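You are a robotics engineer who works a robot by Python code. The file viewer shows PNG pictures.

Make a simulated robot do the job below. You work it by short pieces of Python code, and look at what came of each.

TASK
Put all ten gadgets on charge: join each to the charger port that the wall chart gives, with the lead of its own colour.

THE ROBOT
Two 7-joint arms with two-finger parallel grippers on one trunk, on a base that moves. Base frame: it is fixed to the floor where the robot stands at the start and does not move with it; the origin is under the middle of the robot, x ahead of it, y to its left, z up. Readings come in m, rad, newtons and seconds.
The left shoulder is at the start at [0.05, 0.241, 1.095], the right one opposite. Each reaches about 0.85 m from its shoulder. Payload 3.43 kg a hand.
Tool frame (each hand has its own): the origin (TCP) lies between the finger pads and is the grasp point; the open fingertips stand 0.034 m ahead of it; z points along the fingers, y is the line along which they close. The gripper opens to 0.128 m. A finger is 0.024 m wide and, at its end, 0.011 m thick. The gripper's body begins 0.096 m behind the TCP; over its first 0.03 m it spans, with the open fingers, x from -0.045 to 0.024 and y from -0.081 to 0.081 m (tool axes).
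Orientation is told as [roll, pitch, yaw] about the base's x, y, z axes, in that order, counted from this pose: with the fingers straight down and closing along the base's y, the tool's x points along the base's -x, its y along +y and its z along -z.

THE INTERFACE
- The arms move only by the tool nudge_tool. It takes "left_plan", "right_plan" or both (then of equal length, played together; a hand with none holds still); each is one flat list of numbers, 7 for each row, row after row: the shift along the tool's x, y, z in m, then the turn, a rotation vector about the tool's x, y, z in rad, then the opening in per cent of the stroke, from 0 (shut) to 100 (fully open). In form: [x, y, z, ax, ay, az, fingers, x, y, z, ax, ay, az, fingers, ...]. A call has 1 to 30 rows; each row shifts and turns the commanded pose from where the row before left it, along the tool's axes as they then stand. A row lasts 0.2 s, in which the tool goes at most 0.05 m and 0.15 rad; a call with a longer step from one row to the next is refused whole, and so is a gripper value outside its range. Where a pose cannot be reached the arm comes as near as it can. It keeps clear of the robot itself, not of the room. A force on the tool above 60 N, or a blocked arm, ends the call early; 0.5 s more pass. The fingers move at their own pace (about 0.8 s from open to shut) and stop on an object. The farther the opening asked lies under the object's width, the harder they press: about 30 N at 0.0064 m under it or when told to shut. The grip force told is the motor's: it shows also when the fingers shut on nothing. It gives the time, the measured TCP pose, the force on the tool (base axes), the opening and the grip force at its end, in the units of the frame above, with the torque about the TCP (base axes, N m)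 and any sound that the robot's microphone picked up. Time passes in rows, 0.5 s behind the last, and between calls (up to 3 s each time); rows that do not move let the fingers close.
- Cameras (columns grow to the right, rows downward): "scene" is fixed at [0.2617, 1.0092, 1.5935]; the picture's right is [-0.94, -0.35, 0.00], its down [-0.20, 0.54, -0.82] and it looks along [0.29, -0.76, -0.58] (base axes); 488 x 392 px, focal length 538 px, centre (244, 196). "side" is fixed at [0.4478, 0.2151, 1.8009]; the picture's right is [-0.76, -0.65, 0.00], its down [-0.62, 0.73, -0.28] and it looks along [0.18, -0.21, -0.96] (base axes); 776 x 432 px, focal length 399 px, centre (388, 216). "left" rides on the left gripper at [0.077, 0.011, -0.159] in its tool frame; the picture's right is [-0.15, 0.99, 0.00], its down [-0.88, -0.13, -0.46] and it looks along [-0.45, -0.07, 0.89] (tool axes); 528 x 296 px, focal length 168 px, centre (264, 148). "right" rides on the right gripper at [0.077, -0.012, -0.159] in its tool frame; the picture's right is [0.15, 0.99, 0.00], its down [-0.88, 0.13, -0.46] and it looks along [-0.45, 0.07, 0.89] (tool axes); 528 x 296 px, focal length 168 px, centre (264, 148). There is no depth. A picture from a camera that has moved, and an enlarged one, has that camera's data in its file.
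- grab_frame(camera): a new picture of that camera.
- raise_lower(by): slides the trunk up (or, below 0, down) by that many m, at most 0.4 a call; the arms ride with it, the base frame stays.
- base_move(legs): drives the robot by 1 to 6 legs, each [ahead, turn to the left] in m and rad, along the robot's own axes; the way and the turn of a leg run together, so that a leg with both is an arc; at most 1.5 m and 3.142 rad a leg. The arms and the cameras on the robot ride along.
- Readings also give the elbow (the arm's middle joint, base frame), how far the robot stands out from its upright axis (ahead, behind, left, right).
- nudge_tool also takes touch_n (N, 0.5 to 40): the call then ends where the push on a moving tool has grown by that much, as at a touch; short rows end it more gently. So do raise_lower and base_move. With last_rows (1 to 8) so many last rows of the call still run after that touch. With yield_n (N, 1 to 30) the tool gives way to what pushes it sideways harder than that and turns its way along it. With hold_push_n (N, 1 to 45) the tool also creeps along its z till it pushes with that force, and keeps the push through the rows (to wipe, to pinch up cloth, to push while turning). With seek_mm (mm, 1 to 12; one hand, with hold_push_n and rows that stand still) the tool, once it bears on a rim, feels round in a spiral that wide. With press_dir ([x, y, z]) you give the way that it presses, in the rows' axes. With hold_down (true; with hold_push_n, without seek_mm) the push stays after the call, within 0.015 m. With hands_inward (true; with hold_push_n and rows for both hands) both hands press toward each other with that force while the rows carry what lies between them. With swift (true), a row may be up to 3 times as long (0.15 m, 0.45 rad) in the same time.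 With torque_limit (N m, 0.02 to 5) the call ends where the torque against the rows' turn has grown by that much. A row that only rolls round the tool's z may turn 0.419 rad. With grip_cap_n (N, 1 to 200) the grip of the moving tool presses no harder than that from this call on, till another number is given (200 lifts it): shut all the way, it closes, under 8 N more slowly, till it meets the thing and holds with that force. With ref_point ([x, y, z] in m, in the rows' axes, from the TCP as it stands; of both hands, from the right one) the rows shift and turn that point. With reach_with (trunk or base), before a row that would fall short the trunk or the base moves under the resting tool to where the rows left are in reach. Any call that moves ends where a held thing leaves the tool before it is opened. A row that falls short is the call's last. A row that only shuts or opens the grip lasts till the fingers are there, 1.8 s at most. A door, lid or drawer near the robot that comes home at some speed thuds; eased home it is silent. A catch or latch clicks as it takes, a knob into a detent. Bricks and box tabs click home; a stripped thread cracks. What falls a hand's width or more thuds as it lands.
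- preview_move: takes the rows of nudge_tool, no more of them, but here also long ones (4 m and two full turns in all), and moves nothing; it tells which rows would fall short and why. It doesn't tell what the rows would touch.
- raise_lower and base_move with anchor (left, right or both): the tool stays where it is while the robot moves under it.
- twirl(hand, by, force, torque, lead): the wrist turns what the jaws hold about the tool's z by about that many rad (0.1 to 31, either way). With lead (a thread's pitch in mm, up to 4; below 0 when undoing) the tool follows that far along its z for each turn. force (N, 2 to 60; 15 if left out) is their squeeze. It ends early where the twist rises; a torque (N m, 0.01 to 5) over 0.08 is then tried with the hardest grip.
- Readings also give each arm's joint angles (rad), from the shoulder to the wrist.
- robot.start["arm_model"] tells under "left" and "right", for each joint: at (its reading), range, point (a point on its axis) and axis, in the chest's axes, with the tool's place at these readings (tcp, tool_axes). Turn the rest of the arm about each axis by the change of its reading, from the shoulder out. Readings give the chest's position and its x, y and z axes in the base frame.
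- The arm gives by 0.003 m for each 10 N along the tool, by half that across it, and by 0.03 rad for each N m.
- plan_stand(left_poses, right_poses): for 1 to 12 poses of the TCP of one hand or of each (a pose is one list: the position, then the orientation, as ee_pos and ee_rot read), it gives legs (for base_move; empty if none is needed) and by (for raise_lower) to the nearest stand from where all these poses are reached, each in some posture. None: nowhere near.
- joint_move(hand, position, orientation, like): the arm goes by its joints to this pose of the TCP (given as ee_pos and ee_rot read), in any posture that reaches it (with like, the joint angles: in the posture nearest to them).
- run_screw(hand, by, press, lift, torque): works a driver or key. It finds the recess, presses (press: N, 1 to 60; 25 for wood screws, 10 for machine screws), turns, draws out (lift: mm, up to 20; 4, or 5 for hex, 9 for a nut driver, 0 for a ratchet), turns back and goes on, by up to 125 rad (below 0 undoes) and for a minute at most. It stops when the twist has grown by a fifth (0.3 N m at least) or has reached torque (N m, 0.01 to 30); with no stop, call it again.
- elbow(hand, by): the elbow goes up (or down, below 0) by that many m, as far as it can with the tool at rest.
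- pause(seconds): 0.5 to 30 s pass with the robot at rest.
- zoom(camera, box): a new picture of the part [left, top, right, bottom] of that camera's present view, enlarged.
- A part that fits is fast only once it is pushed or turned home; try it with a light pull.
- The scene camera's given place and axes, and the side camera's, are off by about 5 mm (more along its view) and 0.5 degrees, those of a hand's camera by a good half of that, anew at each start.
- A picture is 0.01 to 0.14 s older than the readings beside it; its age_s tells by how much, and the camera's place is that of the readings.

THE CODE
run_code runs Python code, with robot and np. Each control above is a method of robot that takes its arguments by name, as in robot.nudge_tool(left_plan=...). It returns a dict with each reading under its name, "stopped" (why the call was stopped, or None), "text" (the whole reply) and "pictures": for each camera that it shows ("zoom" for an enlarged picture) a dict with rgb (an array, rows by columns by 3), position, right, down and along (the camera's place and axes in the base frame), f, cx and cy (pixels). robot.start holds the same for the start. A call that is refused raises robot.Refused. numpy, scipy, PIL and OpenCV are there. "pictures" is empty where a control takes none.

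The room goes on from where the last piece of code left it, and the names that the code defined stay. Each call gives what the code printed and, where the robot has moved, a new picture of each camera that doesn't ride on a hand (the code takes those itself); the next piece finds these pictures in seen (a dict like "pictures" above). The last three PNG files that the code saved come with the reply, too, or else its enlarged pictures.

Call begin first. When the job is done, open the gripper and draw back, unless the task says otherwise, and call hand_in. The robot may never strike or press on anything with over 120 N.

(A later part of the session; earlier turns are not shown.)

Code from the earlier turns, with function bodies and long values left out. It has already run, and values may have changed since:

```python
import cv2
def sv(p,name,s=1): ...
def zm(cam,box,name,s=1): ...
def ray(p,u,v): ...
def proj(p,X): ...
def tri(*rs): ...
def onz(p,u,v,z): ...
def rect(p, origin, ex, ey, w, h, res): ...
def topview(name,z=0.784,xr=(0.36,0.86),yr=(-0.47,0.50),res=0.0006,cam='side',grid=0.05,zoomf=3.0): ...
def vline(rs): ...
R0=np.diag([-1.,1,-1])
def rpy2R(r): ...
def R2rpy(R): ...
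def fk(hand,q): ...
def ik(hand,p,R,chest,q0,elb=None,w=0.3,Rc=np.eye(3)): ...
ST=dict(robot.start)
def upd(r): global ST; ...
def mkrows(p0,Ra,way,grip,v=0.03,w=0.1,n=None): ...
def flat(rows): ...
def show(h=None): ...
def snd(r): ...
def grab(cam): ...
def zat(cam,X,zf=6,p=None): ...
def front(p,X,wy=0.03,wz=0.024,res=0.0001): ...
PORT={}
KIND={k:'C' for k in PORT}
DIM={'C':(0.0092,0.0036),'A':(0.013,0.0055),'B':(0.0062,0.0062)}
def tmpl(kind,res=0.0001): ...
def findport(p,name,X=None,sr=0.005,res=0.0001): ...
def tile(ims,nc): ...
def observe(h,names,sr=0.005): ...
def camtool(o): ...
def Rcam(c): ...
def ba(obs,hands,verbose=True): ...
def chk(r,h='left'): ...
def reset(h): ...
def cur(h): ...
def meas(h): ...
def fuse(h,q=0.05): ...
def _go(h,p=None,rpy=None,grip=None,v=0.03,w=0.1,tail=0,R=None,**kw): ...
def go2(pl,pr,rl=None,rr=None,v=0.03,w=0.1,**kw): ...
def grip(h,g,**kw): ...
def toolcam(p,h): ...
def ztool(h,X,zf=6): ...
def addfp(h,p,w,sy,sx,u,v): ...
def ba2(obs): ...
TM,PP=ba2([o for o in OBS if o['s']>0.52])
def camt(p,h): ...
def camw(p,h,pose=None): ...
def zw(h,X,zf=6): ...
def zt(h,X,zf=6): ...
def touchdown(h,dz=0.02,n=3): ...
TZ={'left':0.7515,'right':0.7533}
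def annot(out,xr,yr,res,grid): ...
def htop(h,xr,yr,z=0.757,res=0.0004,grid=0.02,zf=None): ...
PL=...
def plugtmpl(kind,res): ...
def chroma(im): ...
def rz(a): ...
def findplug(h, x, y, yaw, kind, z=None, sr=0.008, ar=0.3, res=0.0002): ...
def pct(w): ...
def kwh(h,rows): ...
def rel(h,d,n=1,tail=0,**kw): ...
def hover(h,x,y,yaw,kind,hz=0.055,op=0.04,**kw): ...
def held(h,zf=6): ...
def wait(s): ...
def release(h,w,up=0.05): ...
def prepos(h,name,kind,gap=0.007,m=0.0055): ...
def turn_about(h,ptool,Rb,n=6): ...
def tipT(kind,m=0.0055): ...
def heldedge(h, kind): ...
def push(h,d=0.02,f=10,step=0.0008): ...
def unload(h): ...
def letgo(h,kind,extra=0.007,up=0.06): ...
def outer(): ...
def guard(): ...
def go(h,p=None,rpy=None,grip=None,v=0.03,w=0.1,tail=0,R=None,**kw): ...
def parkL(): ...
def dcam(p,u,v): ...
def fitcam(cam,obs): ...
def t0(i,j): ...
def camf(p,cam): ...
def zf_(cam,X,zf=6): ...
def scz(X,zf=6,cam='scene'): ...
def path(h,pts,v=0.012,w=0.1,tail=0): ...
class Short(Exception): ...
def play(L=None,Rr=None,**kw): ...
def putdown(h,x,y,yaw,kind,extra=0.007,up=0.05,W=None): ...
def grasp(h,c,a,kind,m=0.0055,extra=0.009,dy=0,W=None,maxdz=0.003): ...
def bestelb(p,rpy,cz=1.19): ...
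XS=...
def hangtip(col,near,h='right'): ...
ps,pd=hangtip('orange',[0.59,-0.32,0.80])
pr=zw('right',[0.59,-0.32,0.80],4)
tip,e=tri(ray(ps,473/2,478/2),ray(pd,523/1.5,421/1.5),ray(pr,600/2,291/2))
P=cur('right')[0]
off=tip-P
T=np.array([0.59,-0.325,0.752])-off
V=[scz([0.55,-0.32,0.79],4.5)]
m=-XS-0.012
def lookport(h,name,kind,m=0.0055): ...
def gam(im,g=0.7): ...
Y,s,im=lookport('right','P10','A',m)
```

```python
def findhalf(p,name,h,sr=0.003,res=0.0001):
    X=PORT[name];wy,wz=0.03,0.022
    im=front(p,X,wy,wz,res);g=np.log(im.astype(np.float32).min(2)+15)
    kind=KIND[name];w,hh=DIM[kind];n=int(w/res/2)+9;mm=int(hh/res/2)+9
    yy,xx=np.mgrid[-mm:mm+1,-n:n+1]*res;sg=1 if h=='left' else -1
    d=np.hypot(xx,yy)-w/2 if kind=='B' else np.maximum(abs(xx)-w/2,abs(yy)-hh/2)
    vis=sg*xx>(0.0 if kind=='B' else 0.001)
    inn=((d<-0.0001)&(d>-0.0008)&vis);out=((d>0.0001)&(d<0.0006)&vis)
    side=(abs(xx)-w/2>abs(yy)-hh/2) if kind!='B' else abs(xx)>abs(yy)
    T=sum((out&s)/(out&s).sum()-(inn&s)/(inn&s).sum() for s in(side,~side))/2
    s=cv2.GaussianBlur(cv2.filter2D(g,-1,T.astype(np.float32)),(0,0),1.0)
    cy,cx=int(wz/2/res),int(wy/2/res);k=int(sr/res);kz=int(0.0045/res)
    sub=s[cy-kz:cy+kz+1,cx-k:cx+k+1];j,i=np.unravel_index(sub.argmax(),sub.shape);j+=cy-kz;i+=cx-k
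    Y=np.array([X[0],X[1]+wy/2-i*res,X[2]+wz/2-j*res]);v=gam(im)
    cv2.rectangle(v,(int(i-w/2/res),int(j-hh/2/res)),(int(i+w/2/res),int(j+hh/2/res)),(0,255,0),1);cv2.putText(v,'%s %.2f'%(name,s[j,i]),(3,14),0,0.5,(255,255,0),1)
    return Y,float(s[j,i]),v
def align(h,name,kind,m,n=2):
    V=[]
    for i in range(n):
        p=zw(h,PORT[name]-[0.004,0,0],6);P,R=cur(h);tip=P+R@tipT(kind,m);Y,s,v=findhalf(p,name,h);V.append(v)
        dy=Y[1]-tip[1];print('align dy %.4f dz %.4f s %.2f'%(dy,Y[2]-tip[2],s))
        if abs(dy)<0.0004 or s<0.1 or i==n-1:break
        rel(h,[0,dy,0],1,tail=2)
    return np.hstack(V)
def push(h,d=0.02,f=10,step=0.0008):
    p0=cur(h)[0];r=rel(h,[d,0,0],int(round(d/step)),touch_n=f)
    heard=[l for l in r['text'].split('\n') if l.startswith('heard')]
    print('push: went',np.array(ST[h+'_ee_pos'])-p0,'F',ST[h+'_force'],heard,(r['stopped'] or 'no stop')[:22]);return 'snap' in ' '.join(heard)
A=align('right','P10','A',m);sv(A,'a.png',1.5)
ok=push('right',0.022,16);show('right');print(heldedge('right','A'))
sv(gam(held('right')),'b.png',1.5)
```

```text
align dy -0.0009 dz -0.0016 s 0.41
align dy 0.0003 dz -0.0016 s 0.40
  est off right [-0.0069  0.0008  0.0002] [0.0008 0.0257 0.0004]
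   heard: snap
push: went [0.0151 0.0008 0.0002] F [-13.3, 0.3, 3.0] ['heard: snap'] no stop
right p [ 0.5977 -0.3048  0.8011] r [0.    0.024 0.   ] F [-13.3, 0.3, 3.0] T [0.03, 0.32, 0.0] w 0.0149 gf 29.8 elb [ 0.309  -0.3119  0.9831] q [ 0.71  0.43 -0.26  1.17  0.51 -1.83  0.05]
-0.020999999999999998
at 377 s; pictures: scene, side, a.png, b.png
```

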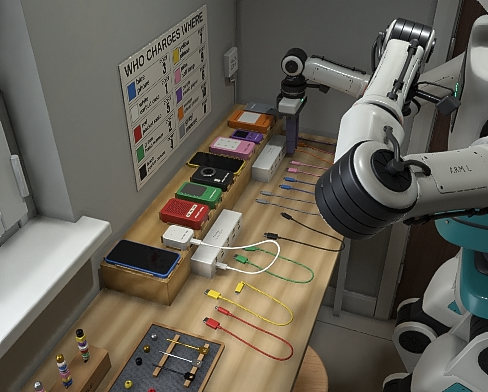

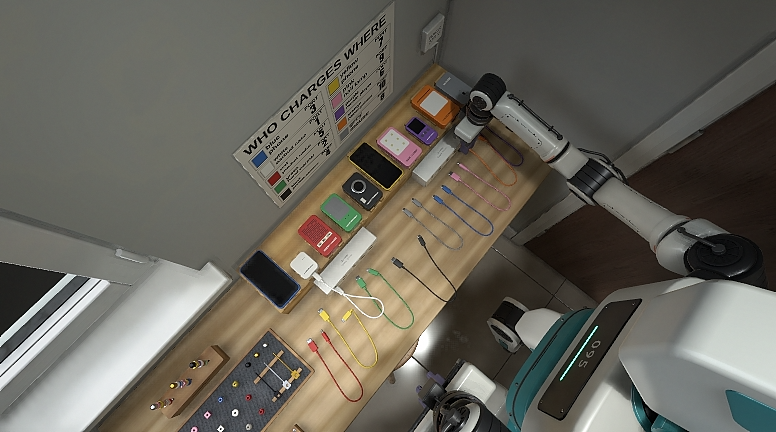

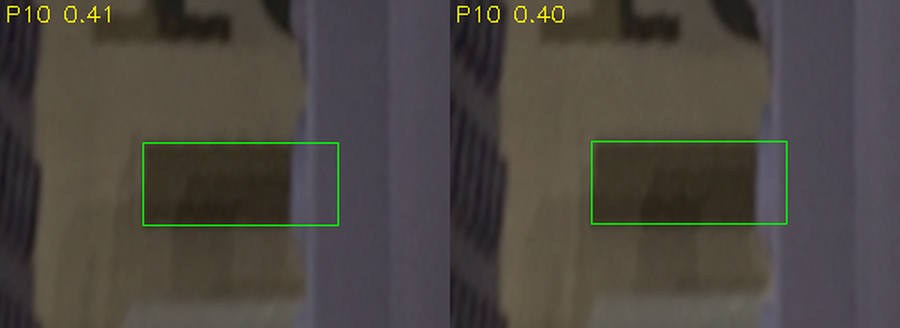

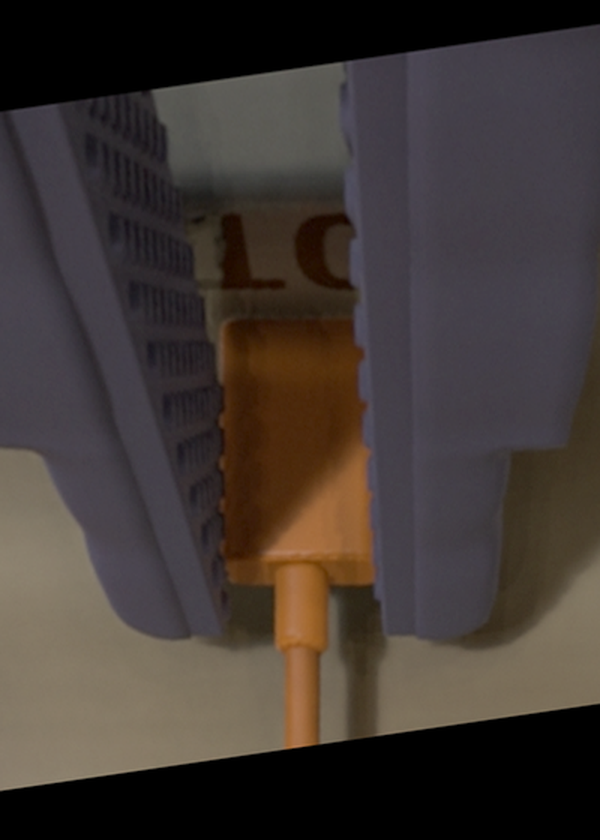

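```python
im=letgo('right','A',extra=0.006,up=0.07);sv(gam(im),'a.png',1.2)
go('right',[0.60,-0.355,0.86],[0,0,0],grip=45,tail=1);print(ST['right_elbow'],outer())
sv(gam(htop('right',(0.50,0.66),(-0.44,-0.27),res=0.0002,grid=0.01)),'b.png');sv(gam(scz([0.58,-0.35,0.77],6)),'c.png',2)
```

```text
unloaded [-0.1, -0.4, -1.1] [0.5976, -0.3059, 0.8001]
[0.3155, -0.3406, 1.0072] -0.41409999999999997
at 385 s; pictures: scene, side, a.png, b.png, c.png
```

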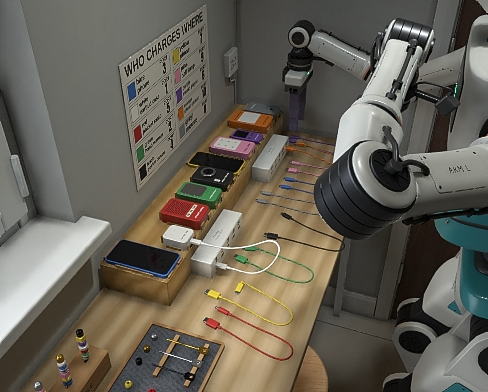

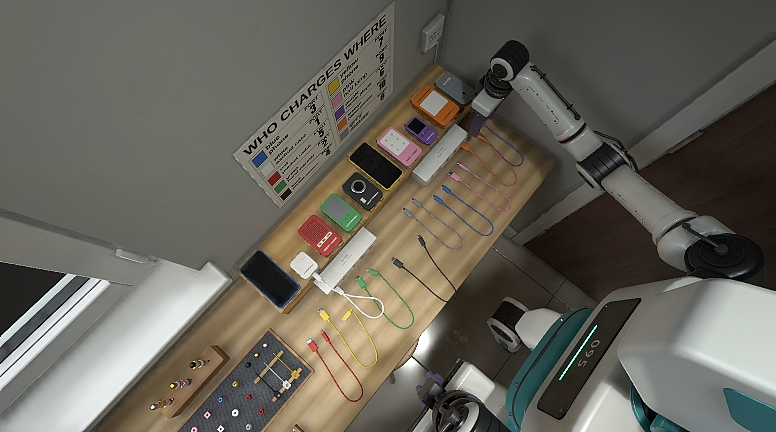

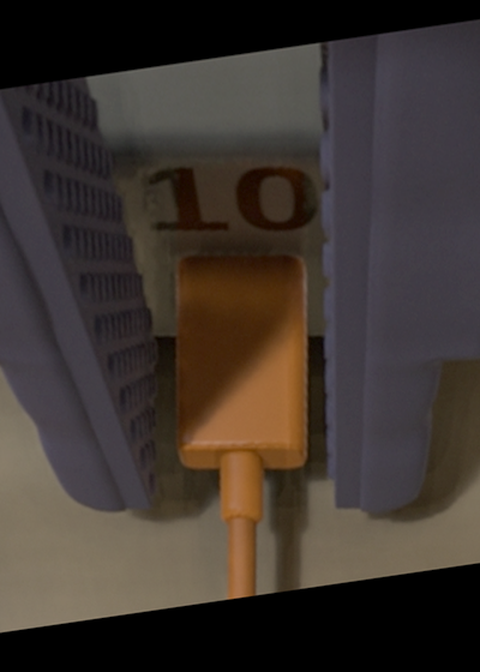

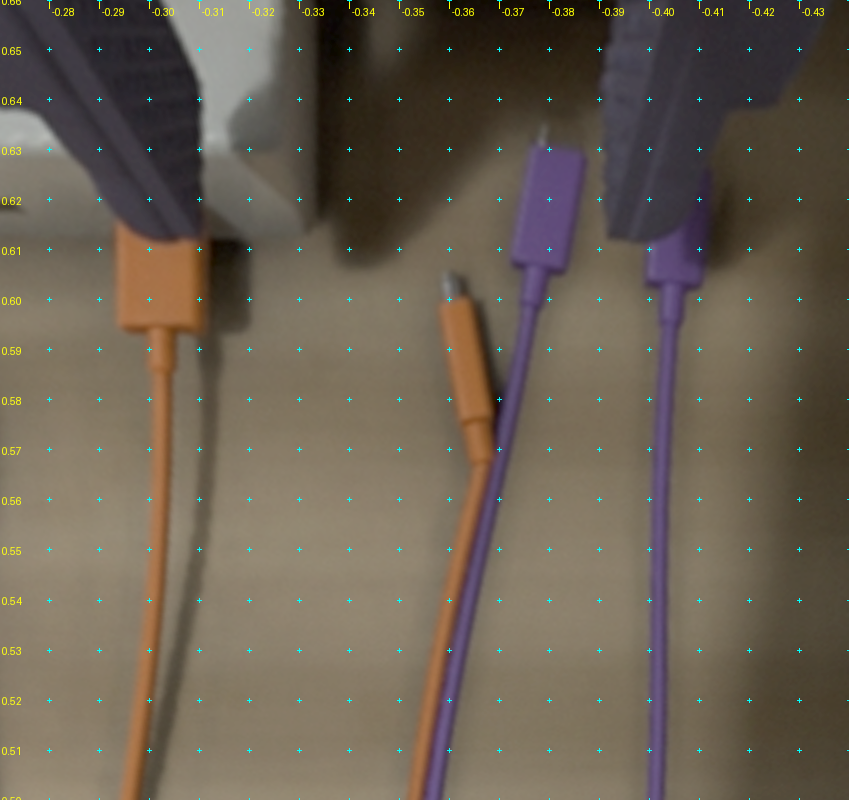

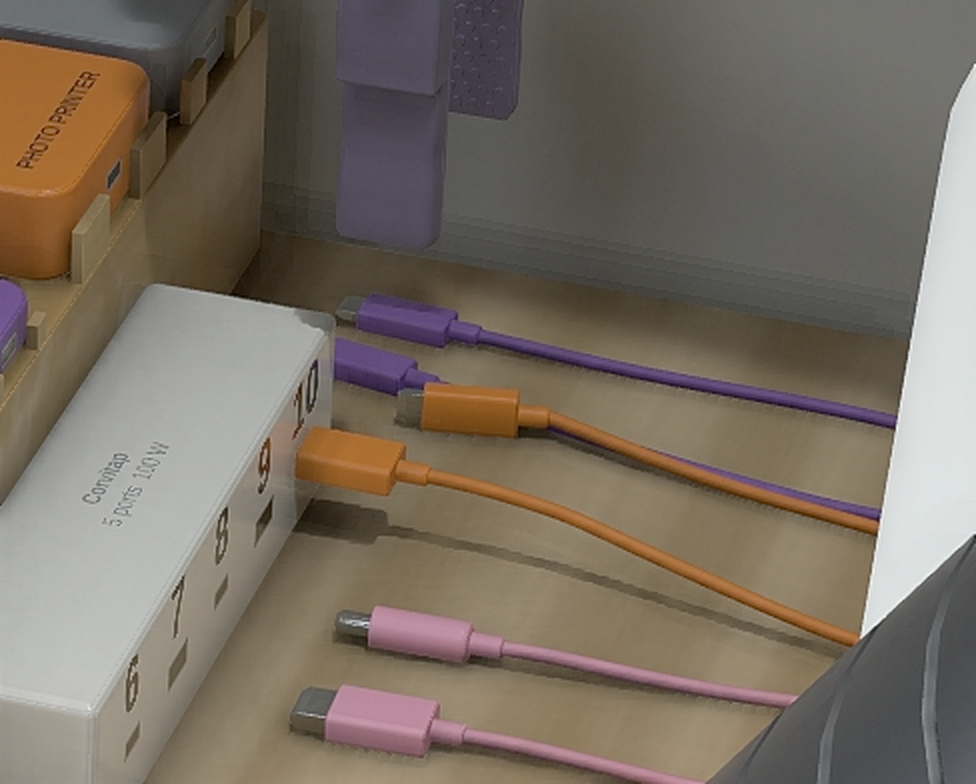

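```python
cx_,cy_,yw=0.587,-0.3635,0.15
zt_=TZ['right']+0.034-0.001
go('right',[cx_,cy_+0.004,zt_+0.03],[0,0,yw],grip=pct(0.024),tail=2)
r=go('right',[cx_,cy_+0.004,zt_+0.0085],[0,0,yw],v=0.003,touch_n=2.5);print(ST['right_ee_pos'],ST['right_force'],ST['right_elbow'])
h1=gam(held('right',5))
if not r['stopped']:
    rel('right',[-0.002,0.015,0],10,tail=1);print(ST['right_force'])
    h2=gam(held('right',5));sv(np.hstack([h1,h2]),'a.png',1.2)
rel('right',[0,0,0.06],4)
go('right',[0.59,-0.35,0.86],[0,0,0],grip=45,tail=1)
sv(gam(htop('right',(0.50,0.66),(-0.44,-0.27),res=0.0002,grid=0.01)),'b.png')
```

```text
[0.5855, -0.3595, 0.7925] [0.4, 0.3, -0.5] [0.3009, -0.3007, 0.9692]
[-0.5, 0.6, 0.9]
at 395 s; pictures: scene, side, a.png, b.png
```

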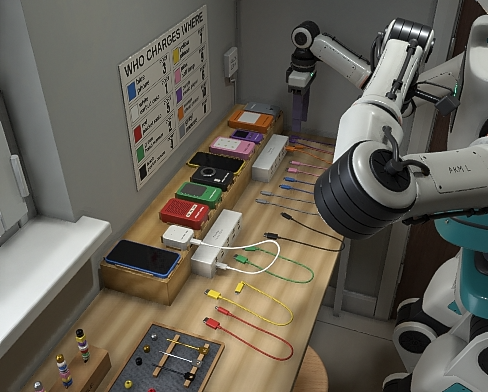

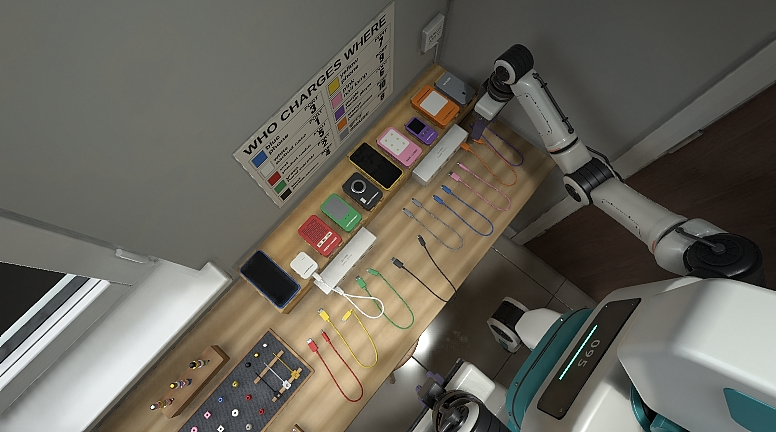

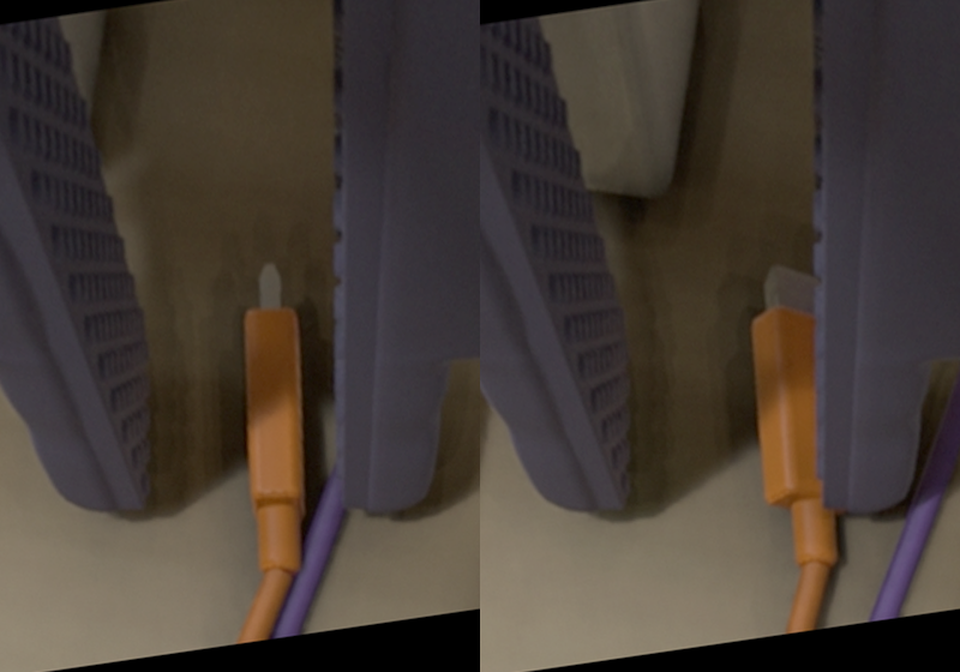

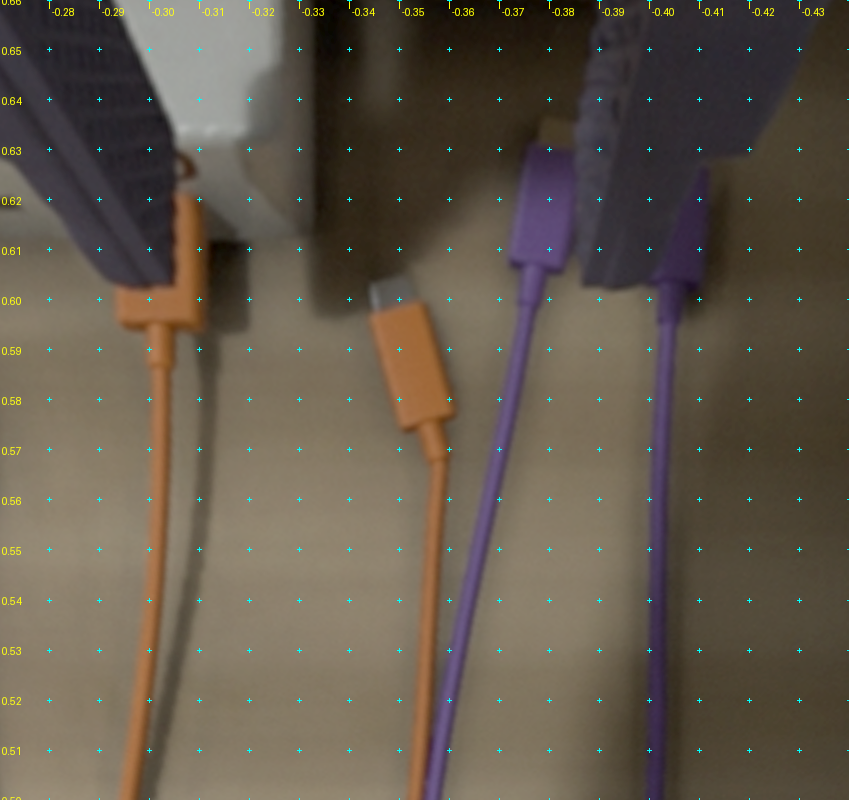

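```python
def parkR(): go('right',[0.63,-0.25,0.93],[0,0,0],grip=20)
def insert(h,name,kind,m,f=16,dz=0.0):
    go(h,prepos(h,name,kind,0.012,m)+[0,0,dz],[0,0,0],v=0.008)
    go(h,prepos(h,name,kind,0.007,m)+[0,0,dz],[0,0,0],v=0.004,tail=2)
    A=align(h,name,kind,m,3)
    ok=push(h,0.0136+PL[kind]['sl'],f)
    return ok,A
parkR()
go('left',[0.50,0.20,0.95],[0,0,0],grip=31)
c,a,v=hover('left',0.575,0.165,-0.25,'A',hz=0.09);sv(v,'a.png',1.5)
sv(htop('left',(0.46,0.64),(0.04,0.26),res=0.0003),'b.png')
```

```text
plug [0.5868 0.1659] -0.25 1.27
at 402 s; pictures: scene, side, a.png, b.png
```

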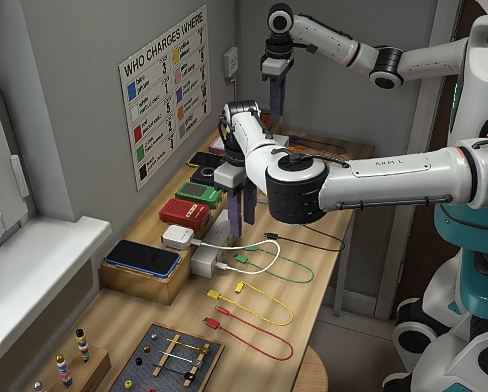

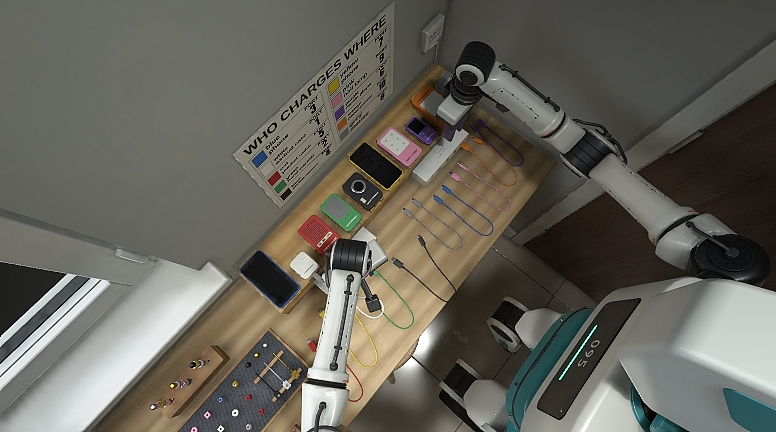

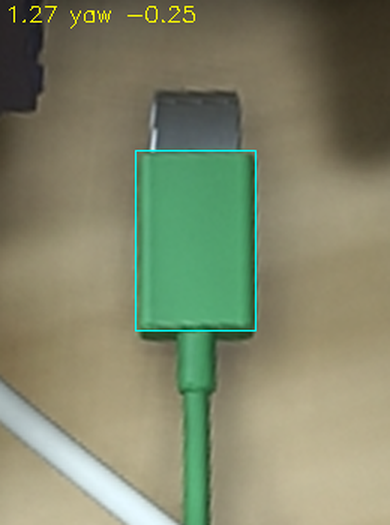

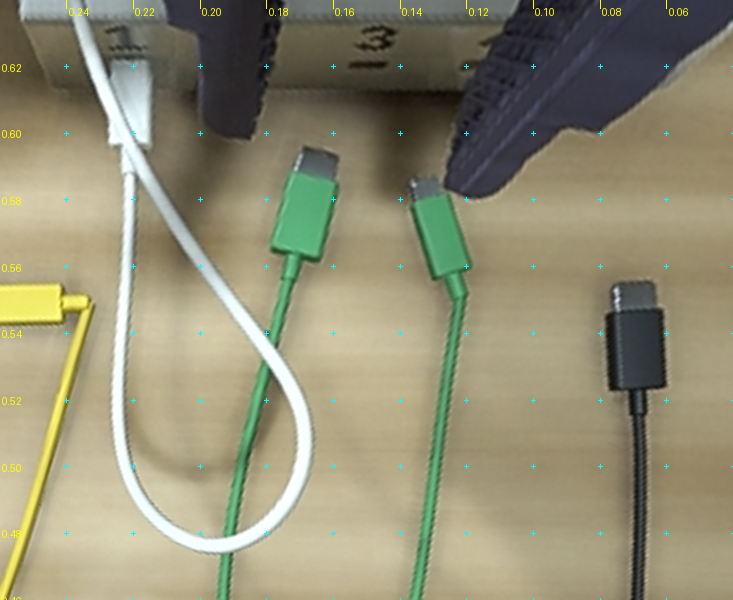

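```python
if grasp('left',c,a,'A',extra=0.007):
    XS=heldedge('left','A');m=-XS-0.012;print('m',m)
    rel('left',[0,0,0.015],3)
    ok,A=insert('left','P2','A',m);sv(A,'a.png',1.5);show('left')
    if ok: sv(letgo('left','A',extra=0.006,up=0.10),'b.png',1.2)
    else: sv(held('left'),'b.png',1.5)
    sv(scz([0.57,0.17,0.78],5),'c.png',2)
```

```text
grasp: touch dz -0.0007 width 0.0149 force 30.6 [0.5, -0.6, 0.6]
m 0.005099999999999997
align dy -0.0004 dz -0.0008 s 0.55
align dy -0.0001 dz -0.0013 s 0.57
   heard: snap
push: went [0.0146 0.0008 0.0001] F [-3.8, 1.5, 2.7] ['heard: snap'] stopped in row 28 (lef
left p [0.5973 0.1873 0.8005] r [ 0.006  0.015 -0.001] F [-3.8, 1.5, 2.7] T [0.04, 0.05, 0.02] w 0.0149 gf 30.0 elb [0.3996 0.3916 1.1101] q [ 1.32  0.38 -1.64  1.21  1.41 -1.36  0.85]
unloaded [0.0, -0.2, -0.2] [0.597, 0.1875, 0.8003]
at 424 s; pictures: scene, side, a.png, b.png, c.png
```

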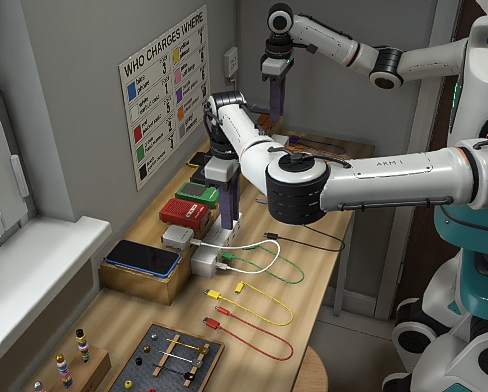

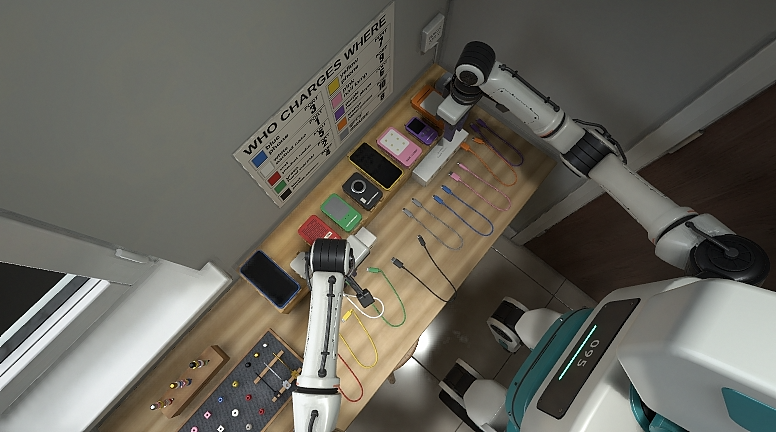

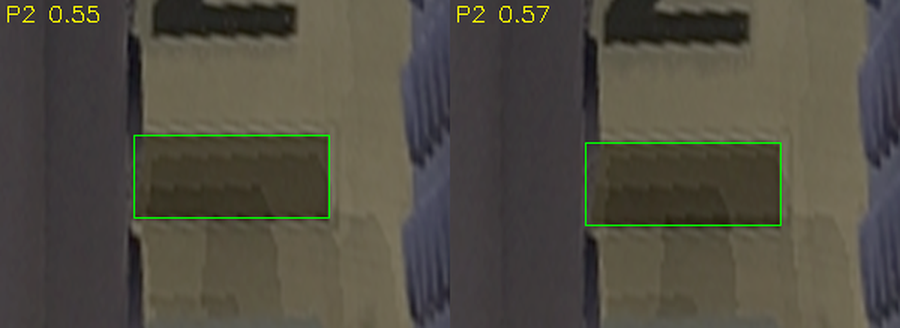

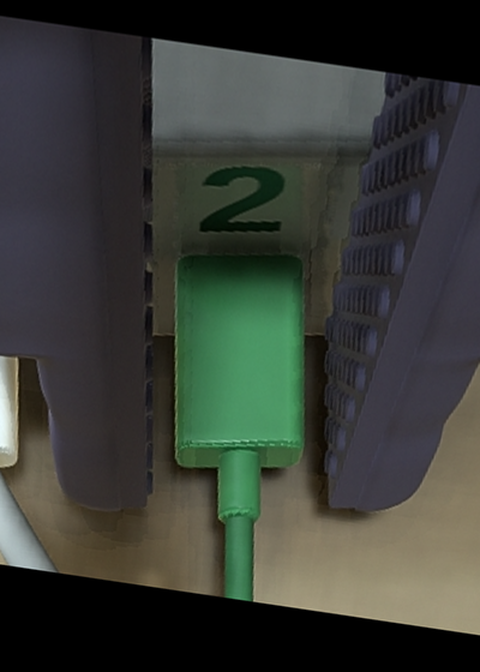

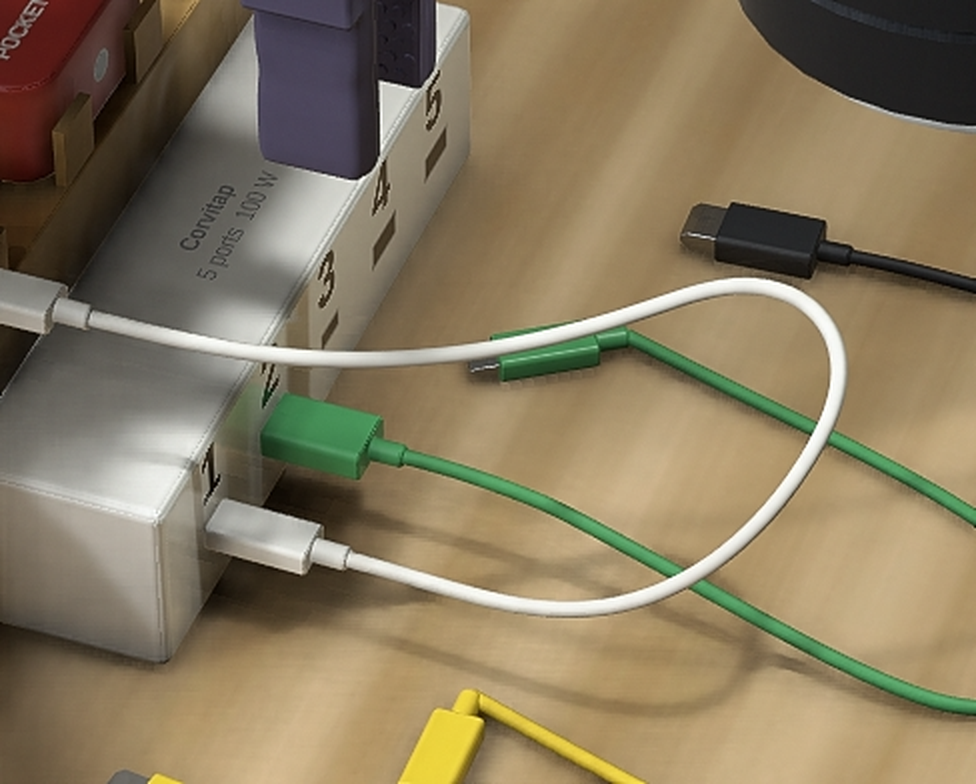

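```python
go('left',[0.55,0.10,0.90],[0,0,0],grip=31)
c,a,v=hover('left',0.536,0.068,0,'A');V=[v]
if grasp('left',c,a,'A',extra=0.008):
    rel('left',[0,0,0.02],3)
    go('left',[0.545,0.012,0.805],[0,0,-0.05],v=0.008)
    sv(htop('left',(0.44,0.62),(-0.08,0.16),res=0.0003),'a.png')
```

```text
plug [0.5461 0.07  ] 0.06 1.07
grasp: touch dz -0.0003 width 0.0149 force 29.7 [0.5, -1.0, -0.1]
at 435 s; pictures: scene, side, a.png
```

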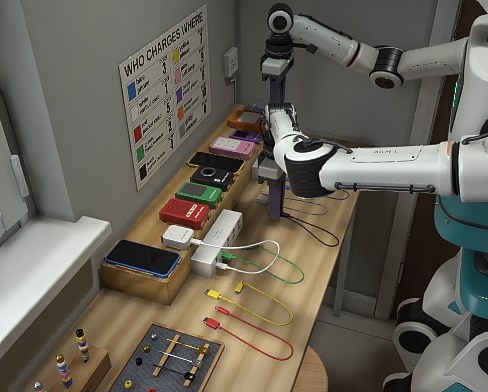

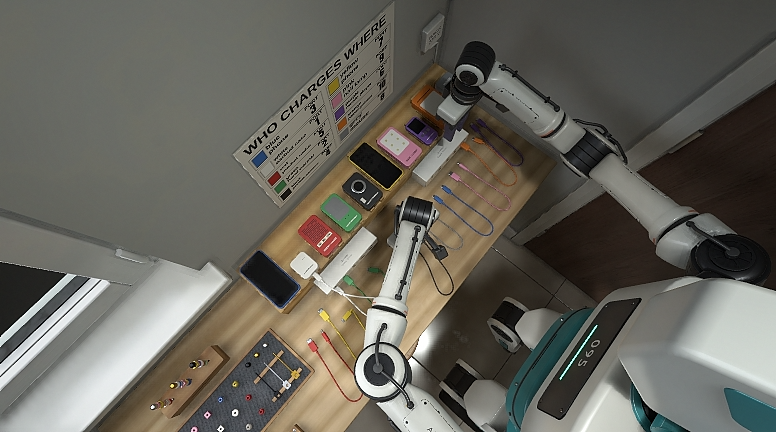

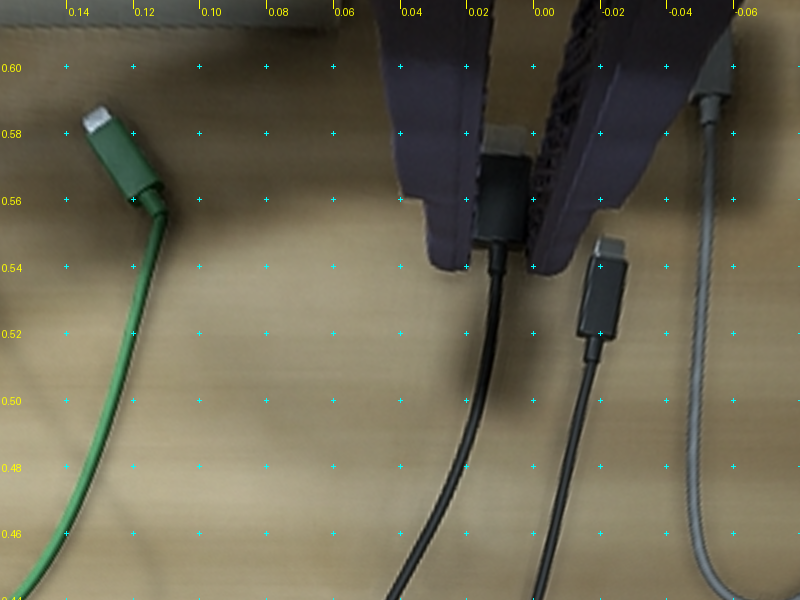

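```python
putdown('left',0.545,0.013,-0.05,'A',extra=0.006,up=0.07)
c,a,v=hover('left',0.573,0.124,0.6,'C');sv(v,'a.png')
if grasp('left',c,a,'C',extra=0.008):
    rel('left',[0,0,0.015],3)
    go('left',[0.595,0.04,0.80],[0,0,-0.25],v=0.008,w=0.08,tail=2)
    sv(htop('left',(0.44,0.66),(-0.08,0.22),res=0.0003),'b.png');show('left')
```

```text
putdown dz -0.0008 True
plug [0.5834 0.1307] 0.59 1.25
grasp: touch dz -0.0002 width 0.0110 force 30.1 [0.2, 0.9, -1.3]
left p [0.5955 0.0398 0.7998] r [ 0.001 -0.006 -0.252] F [-0.4, 0.2, 0.6] T [0.01, -0.01, 0.03] w 0.011 gf 29.4 elb [0.4071 0.2664 1.0981] q [ 1.28 -0.03 -1.6   0.89  1.36 -1.37  0.7 ]
at 454 s; pictures: scene, side, a.png, b.png
```

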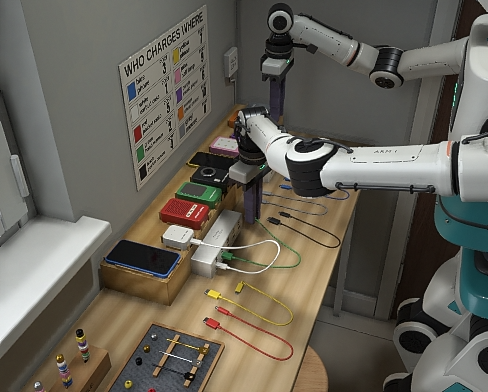

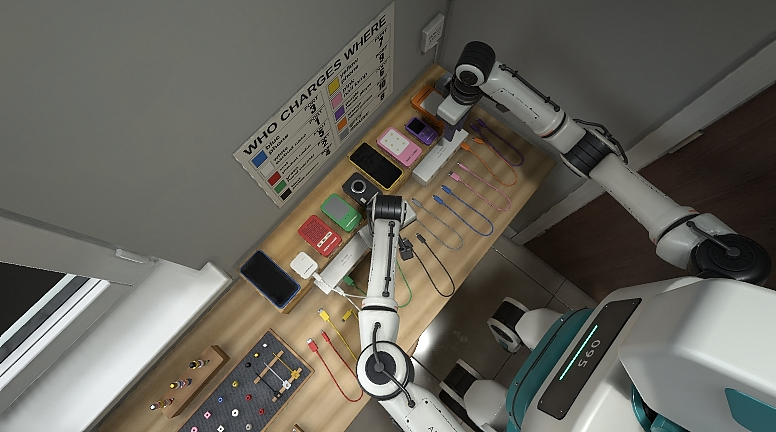

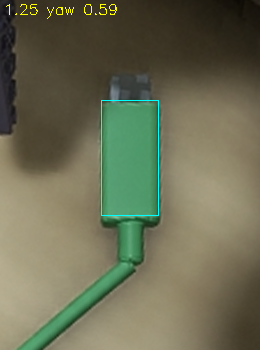

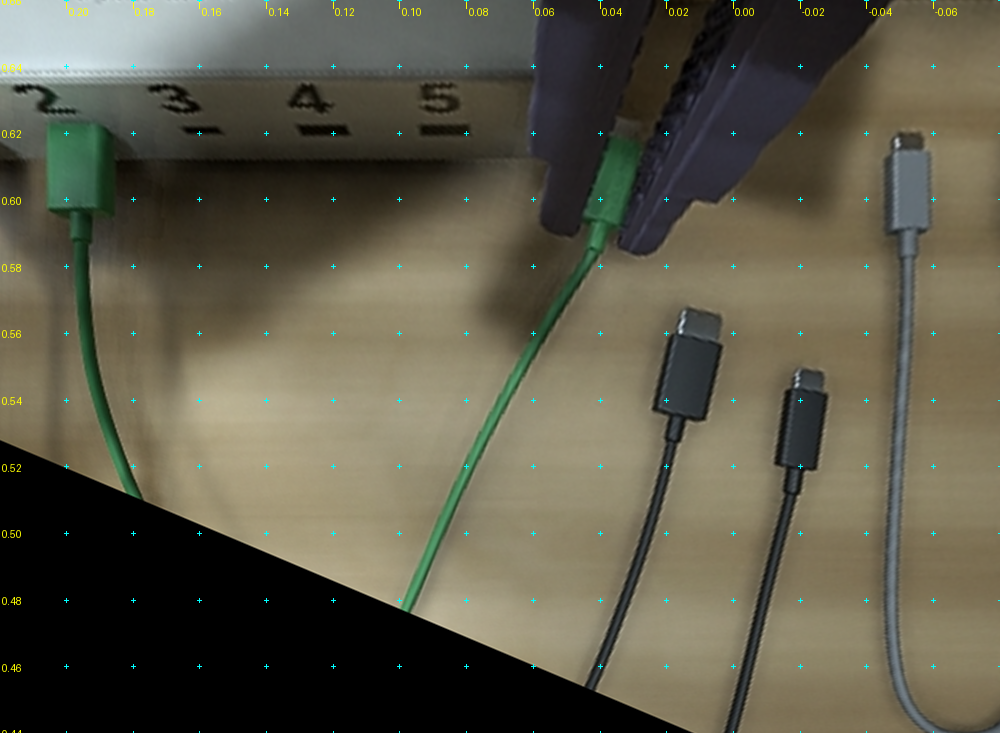

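```python
putdown('left',0.595,0.034,-0.35,'C',extra=0.007,up=0.08)
go('left',[0.55,0.08,0.92],[0,0,0])
sv(htop('left',(0.44,0.66),(-0.08,0.22),res=0.0003),'a.png')
go('left',[0.42,0.24,1.0],[0,0,0]);parkL()
go('right',[0.58,-0.14,0.90],[0,0,0],grip=31)
c,a,v=hover('right',0.564,-0.14,0,'C');sv(gam(v),'b.png');print(ST['right_elbow'],outer())
p,R=cur('right')
print(robot.preview_move(right_plan=flat(mkrows(p,R,[([0.58,0.153,0.85],R0),([0.605,0.153,0.801],R0)],0,v=0.5)))['text'])
```

```text
putdown dz -0.0003 True
plug [ 0.576 -0.139] -0.0 1.22
[0.3391, -0.3314, 1.0355] -0.4031
right hand would fall short: row 2 (row 2: the arm would meet the robot's body; short by 0.046 m and 0.0 rad; no clear posture reaches the last pose from here; it does with the base 0.1 m ahead and 0.0 to the left; it does with the tool turned by [0.192, -0.192, 0.0] rad about the base axes; with reach_with the robot looks for a place from which the rows are in reach)
at 470 s; pictures: scene, side, a.png, b.png
```

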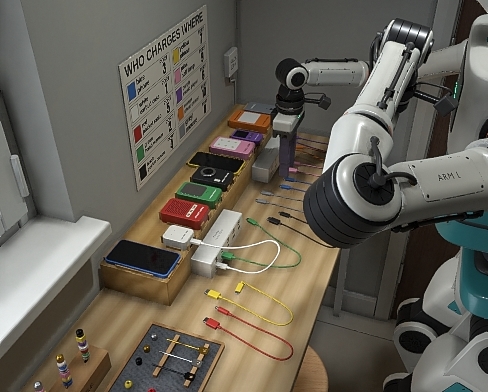

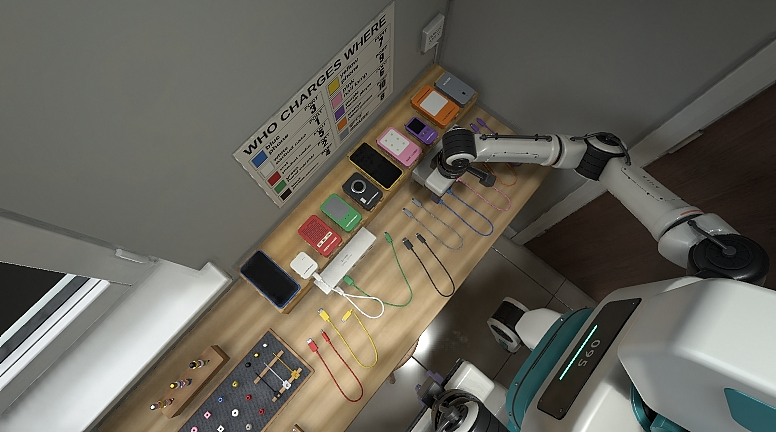

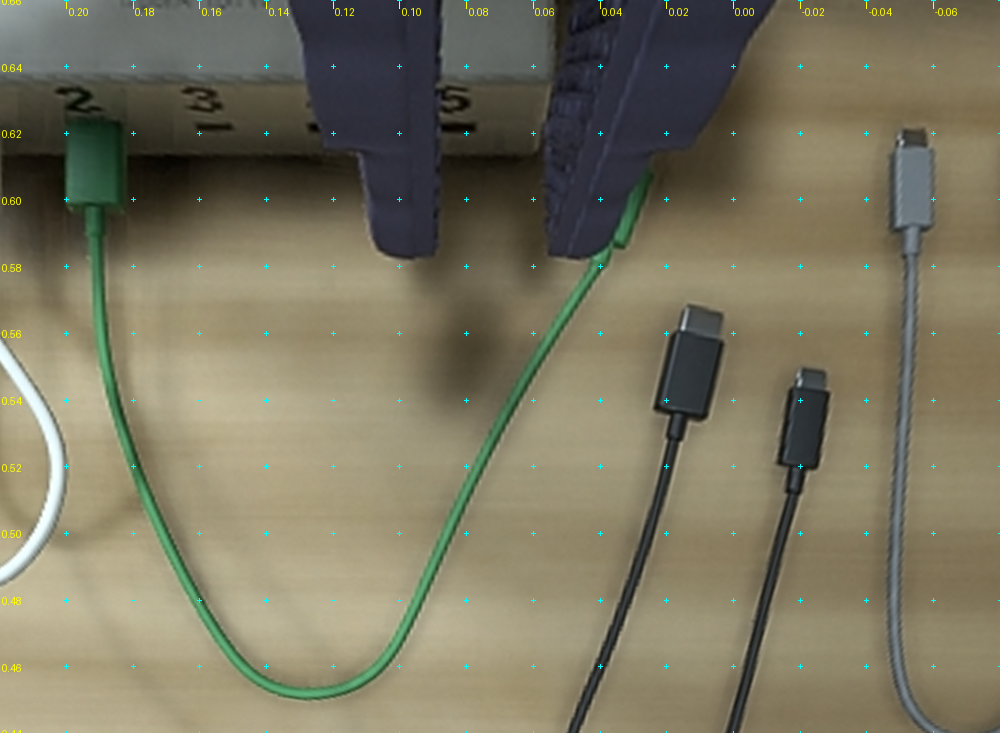

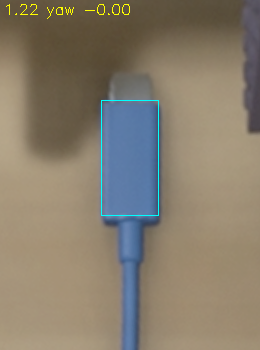

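```python
def reach(h,pts):
    p,R=cur(h);t=robot.preview_move(**{h+'_plan':flat(mkrows(p,R,[(q,rpy2R(r)) for q,r in pts],0,v=0.5,w=1))})['text'];print(t[:260]);return t.startswith('every')
if reach('right',[([0.545,0.138,0.87],[0,0,0]),([0.545,0.138,0.78],[0,0,0])]) and grasp('right',c,a,'C',extra=0.008):
    go('right',[0.56,-0.139,0.83],[0,0,0],v=0.012)
    go('right',[0.60,-0.15,0.91],[0,0,0],v=0.012)
    go('right',[0.645,-0.16,1.02],[0,0,0],v=0.012)
    V=[scz([0.55,-0.16,0.82],3.5)]
    go('right',[0.648,-0.16,1.14],[0,0,0],v=0.012);wait(1);print(ST['right_elbow'],outer())
    V.append(scz([0.55,-0.16,0.82],3.5))
    go('right',[0.635,0.0,1.15],[0,-0.3,0],v=0.012)
    go('right',[0.635,0.115,1.145],[0,-0.45,0],v=0.01);wait(2)
    sv(tile(V,2),'c.png',1.3)
    ps=zf_('scene',[0.59,0.1,0.80],4);pl=zw('left',[0.59,0.1,0.80],4);sv(ps,'a.png',2);sv(pl,'b.png',2)
```

```text
every row is in reach
grasp: touch dz -0.0012 width 0.0109 force 30.0 [1.2, -0.2, 0.5]
[0.3924, -0.2757, 1.2699] -0.3381
at 501 s; pictures: scene, side, c.png, a.png, b.png
```

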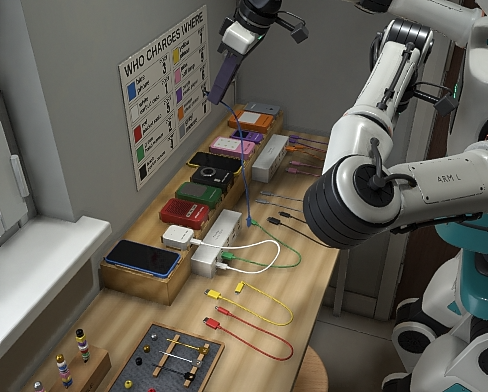

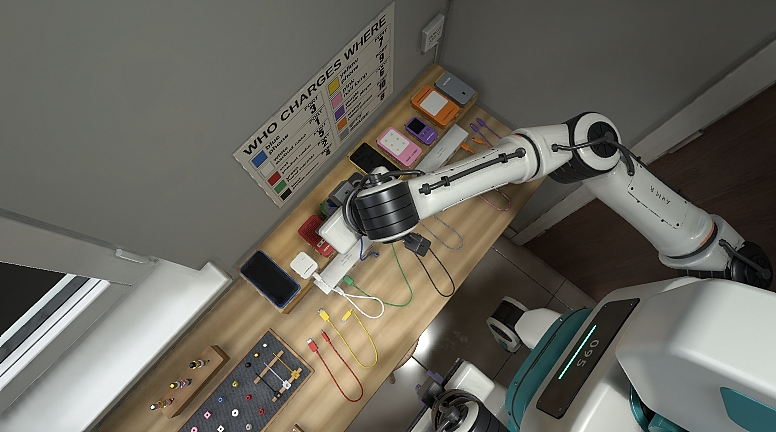

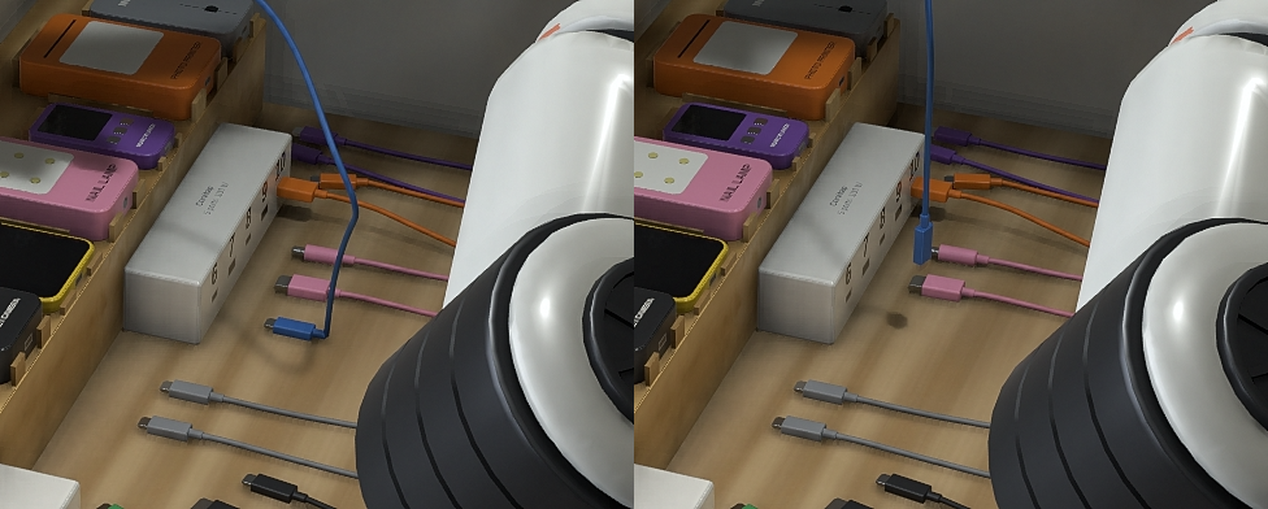

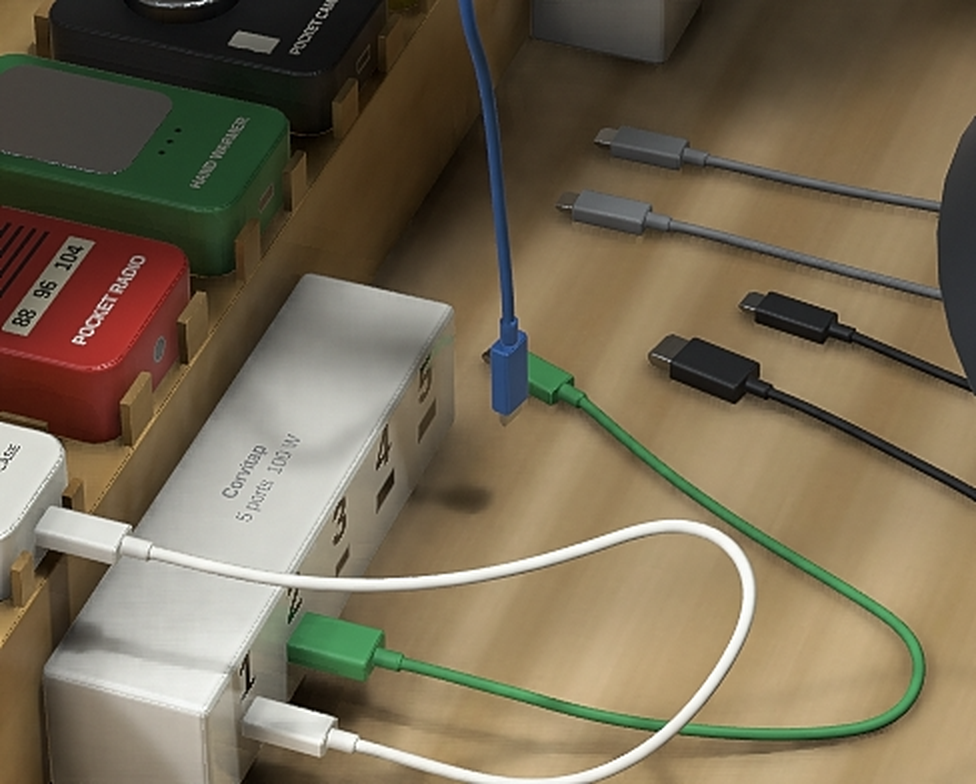

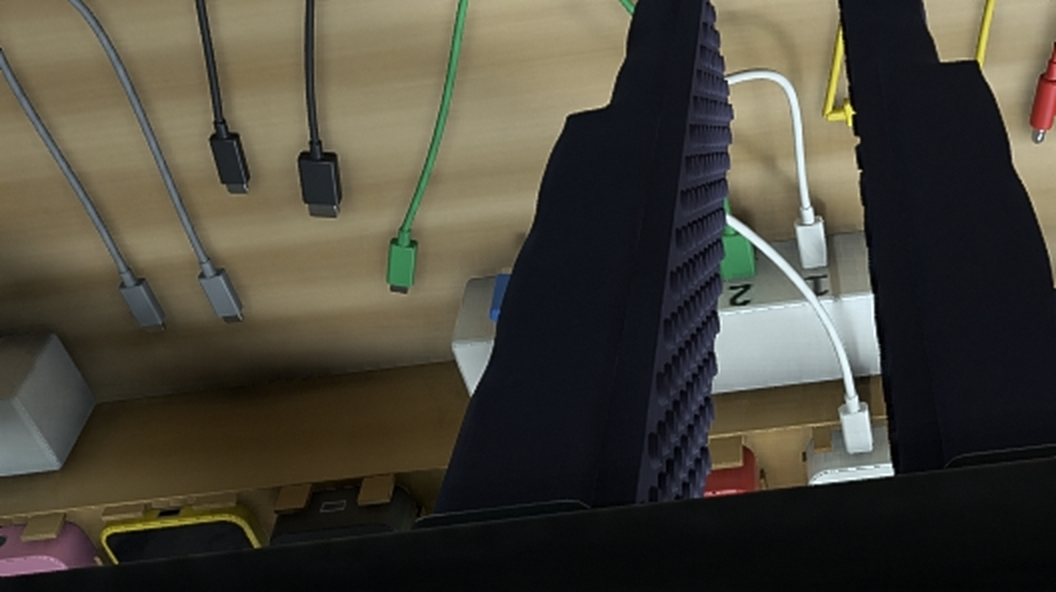

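```python
P=cur('right')[0];o,d=ray(ps,507/2,425/2);g_=P+[-0.047,-0.017,-0.364];tip=o+d*((g_-o)@d);print(g_,tip);off=tip-P
T=np.array([0.596,0.103,0.752])-off
go('right',T+[0.002,0,0.019],[0,-0.45,0],v=0.006);wait(1.5)
path('right',[(T+[0,0,0.002],[0,-0.45,0]),(T+[-0.04,0.008,-0.031],[0,-0.45,0]),(T+[-0.083,0.013,-0.046],[0,-0.45,0])],v=0.012);wait(0.5)
V=[scz([0.56,0.11,0.79],4.5)]
path('right',[([0.548,0.135,1.0],[0,-0.25,0]),([0.545,0.138,0.93],[0,-0.1,0]),([0.545,0.138,0.86],[0,0,0])],v=0.012);wait(0.5)
V.append(scz([0.56,0.11,0.79],4.5));sv(tile(V,2),'a.png',1.5)
sv(htop('right',(0.42,0.64),(-0.02,0.24),res=0.0003),'b.png')
```

```text
[0.5882 0.098  0.7812] [0.586  0.0944 0.7845]
at 512 s; pictures: scene, side, a.png, b.png
```

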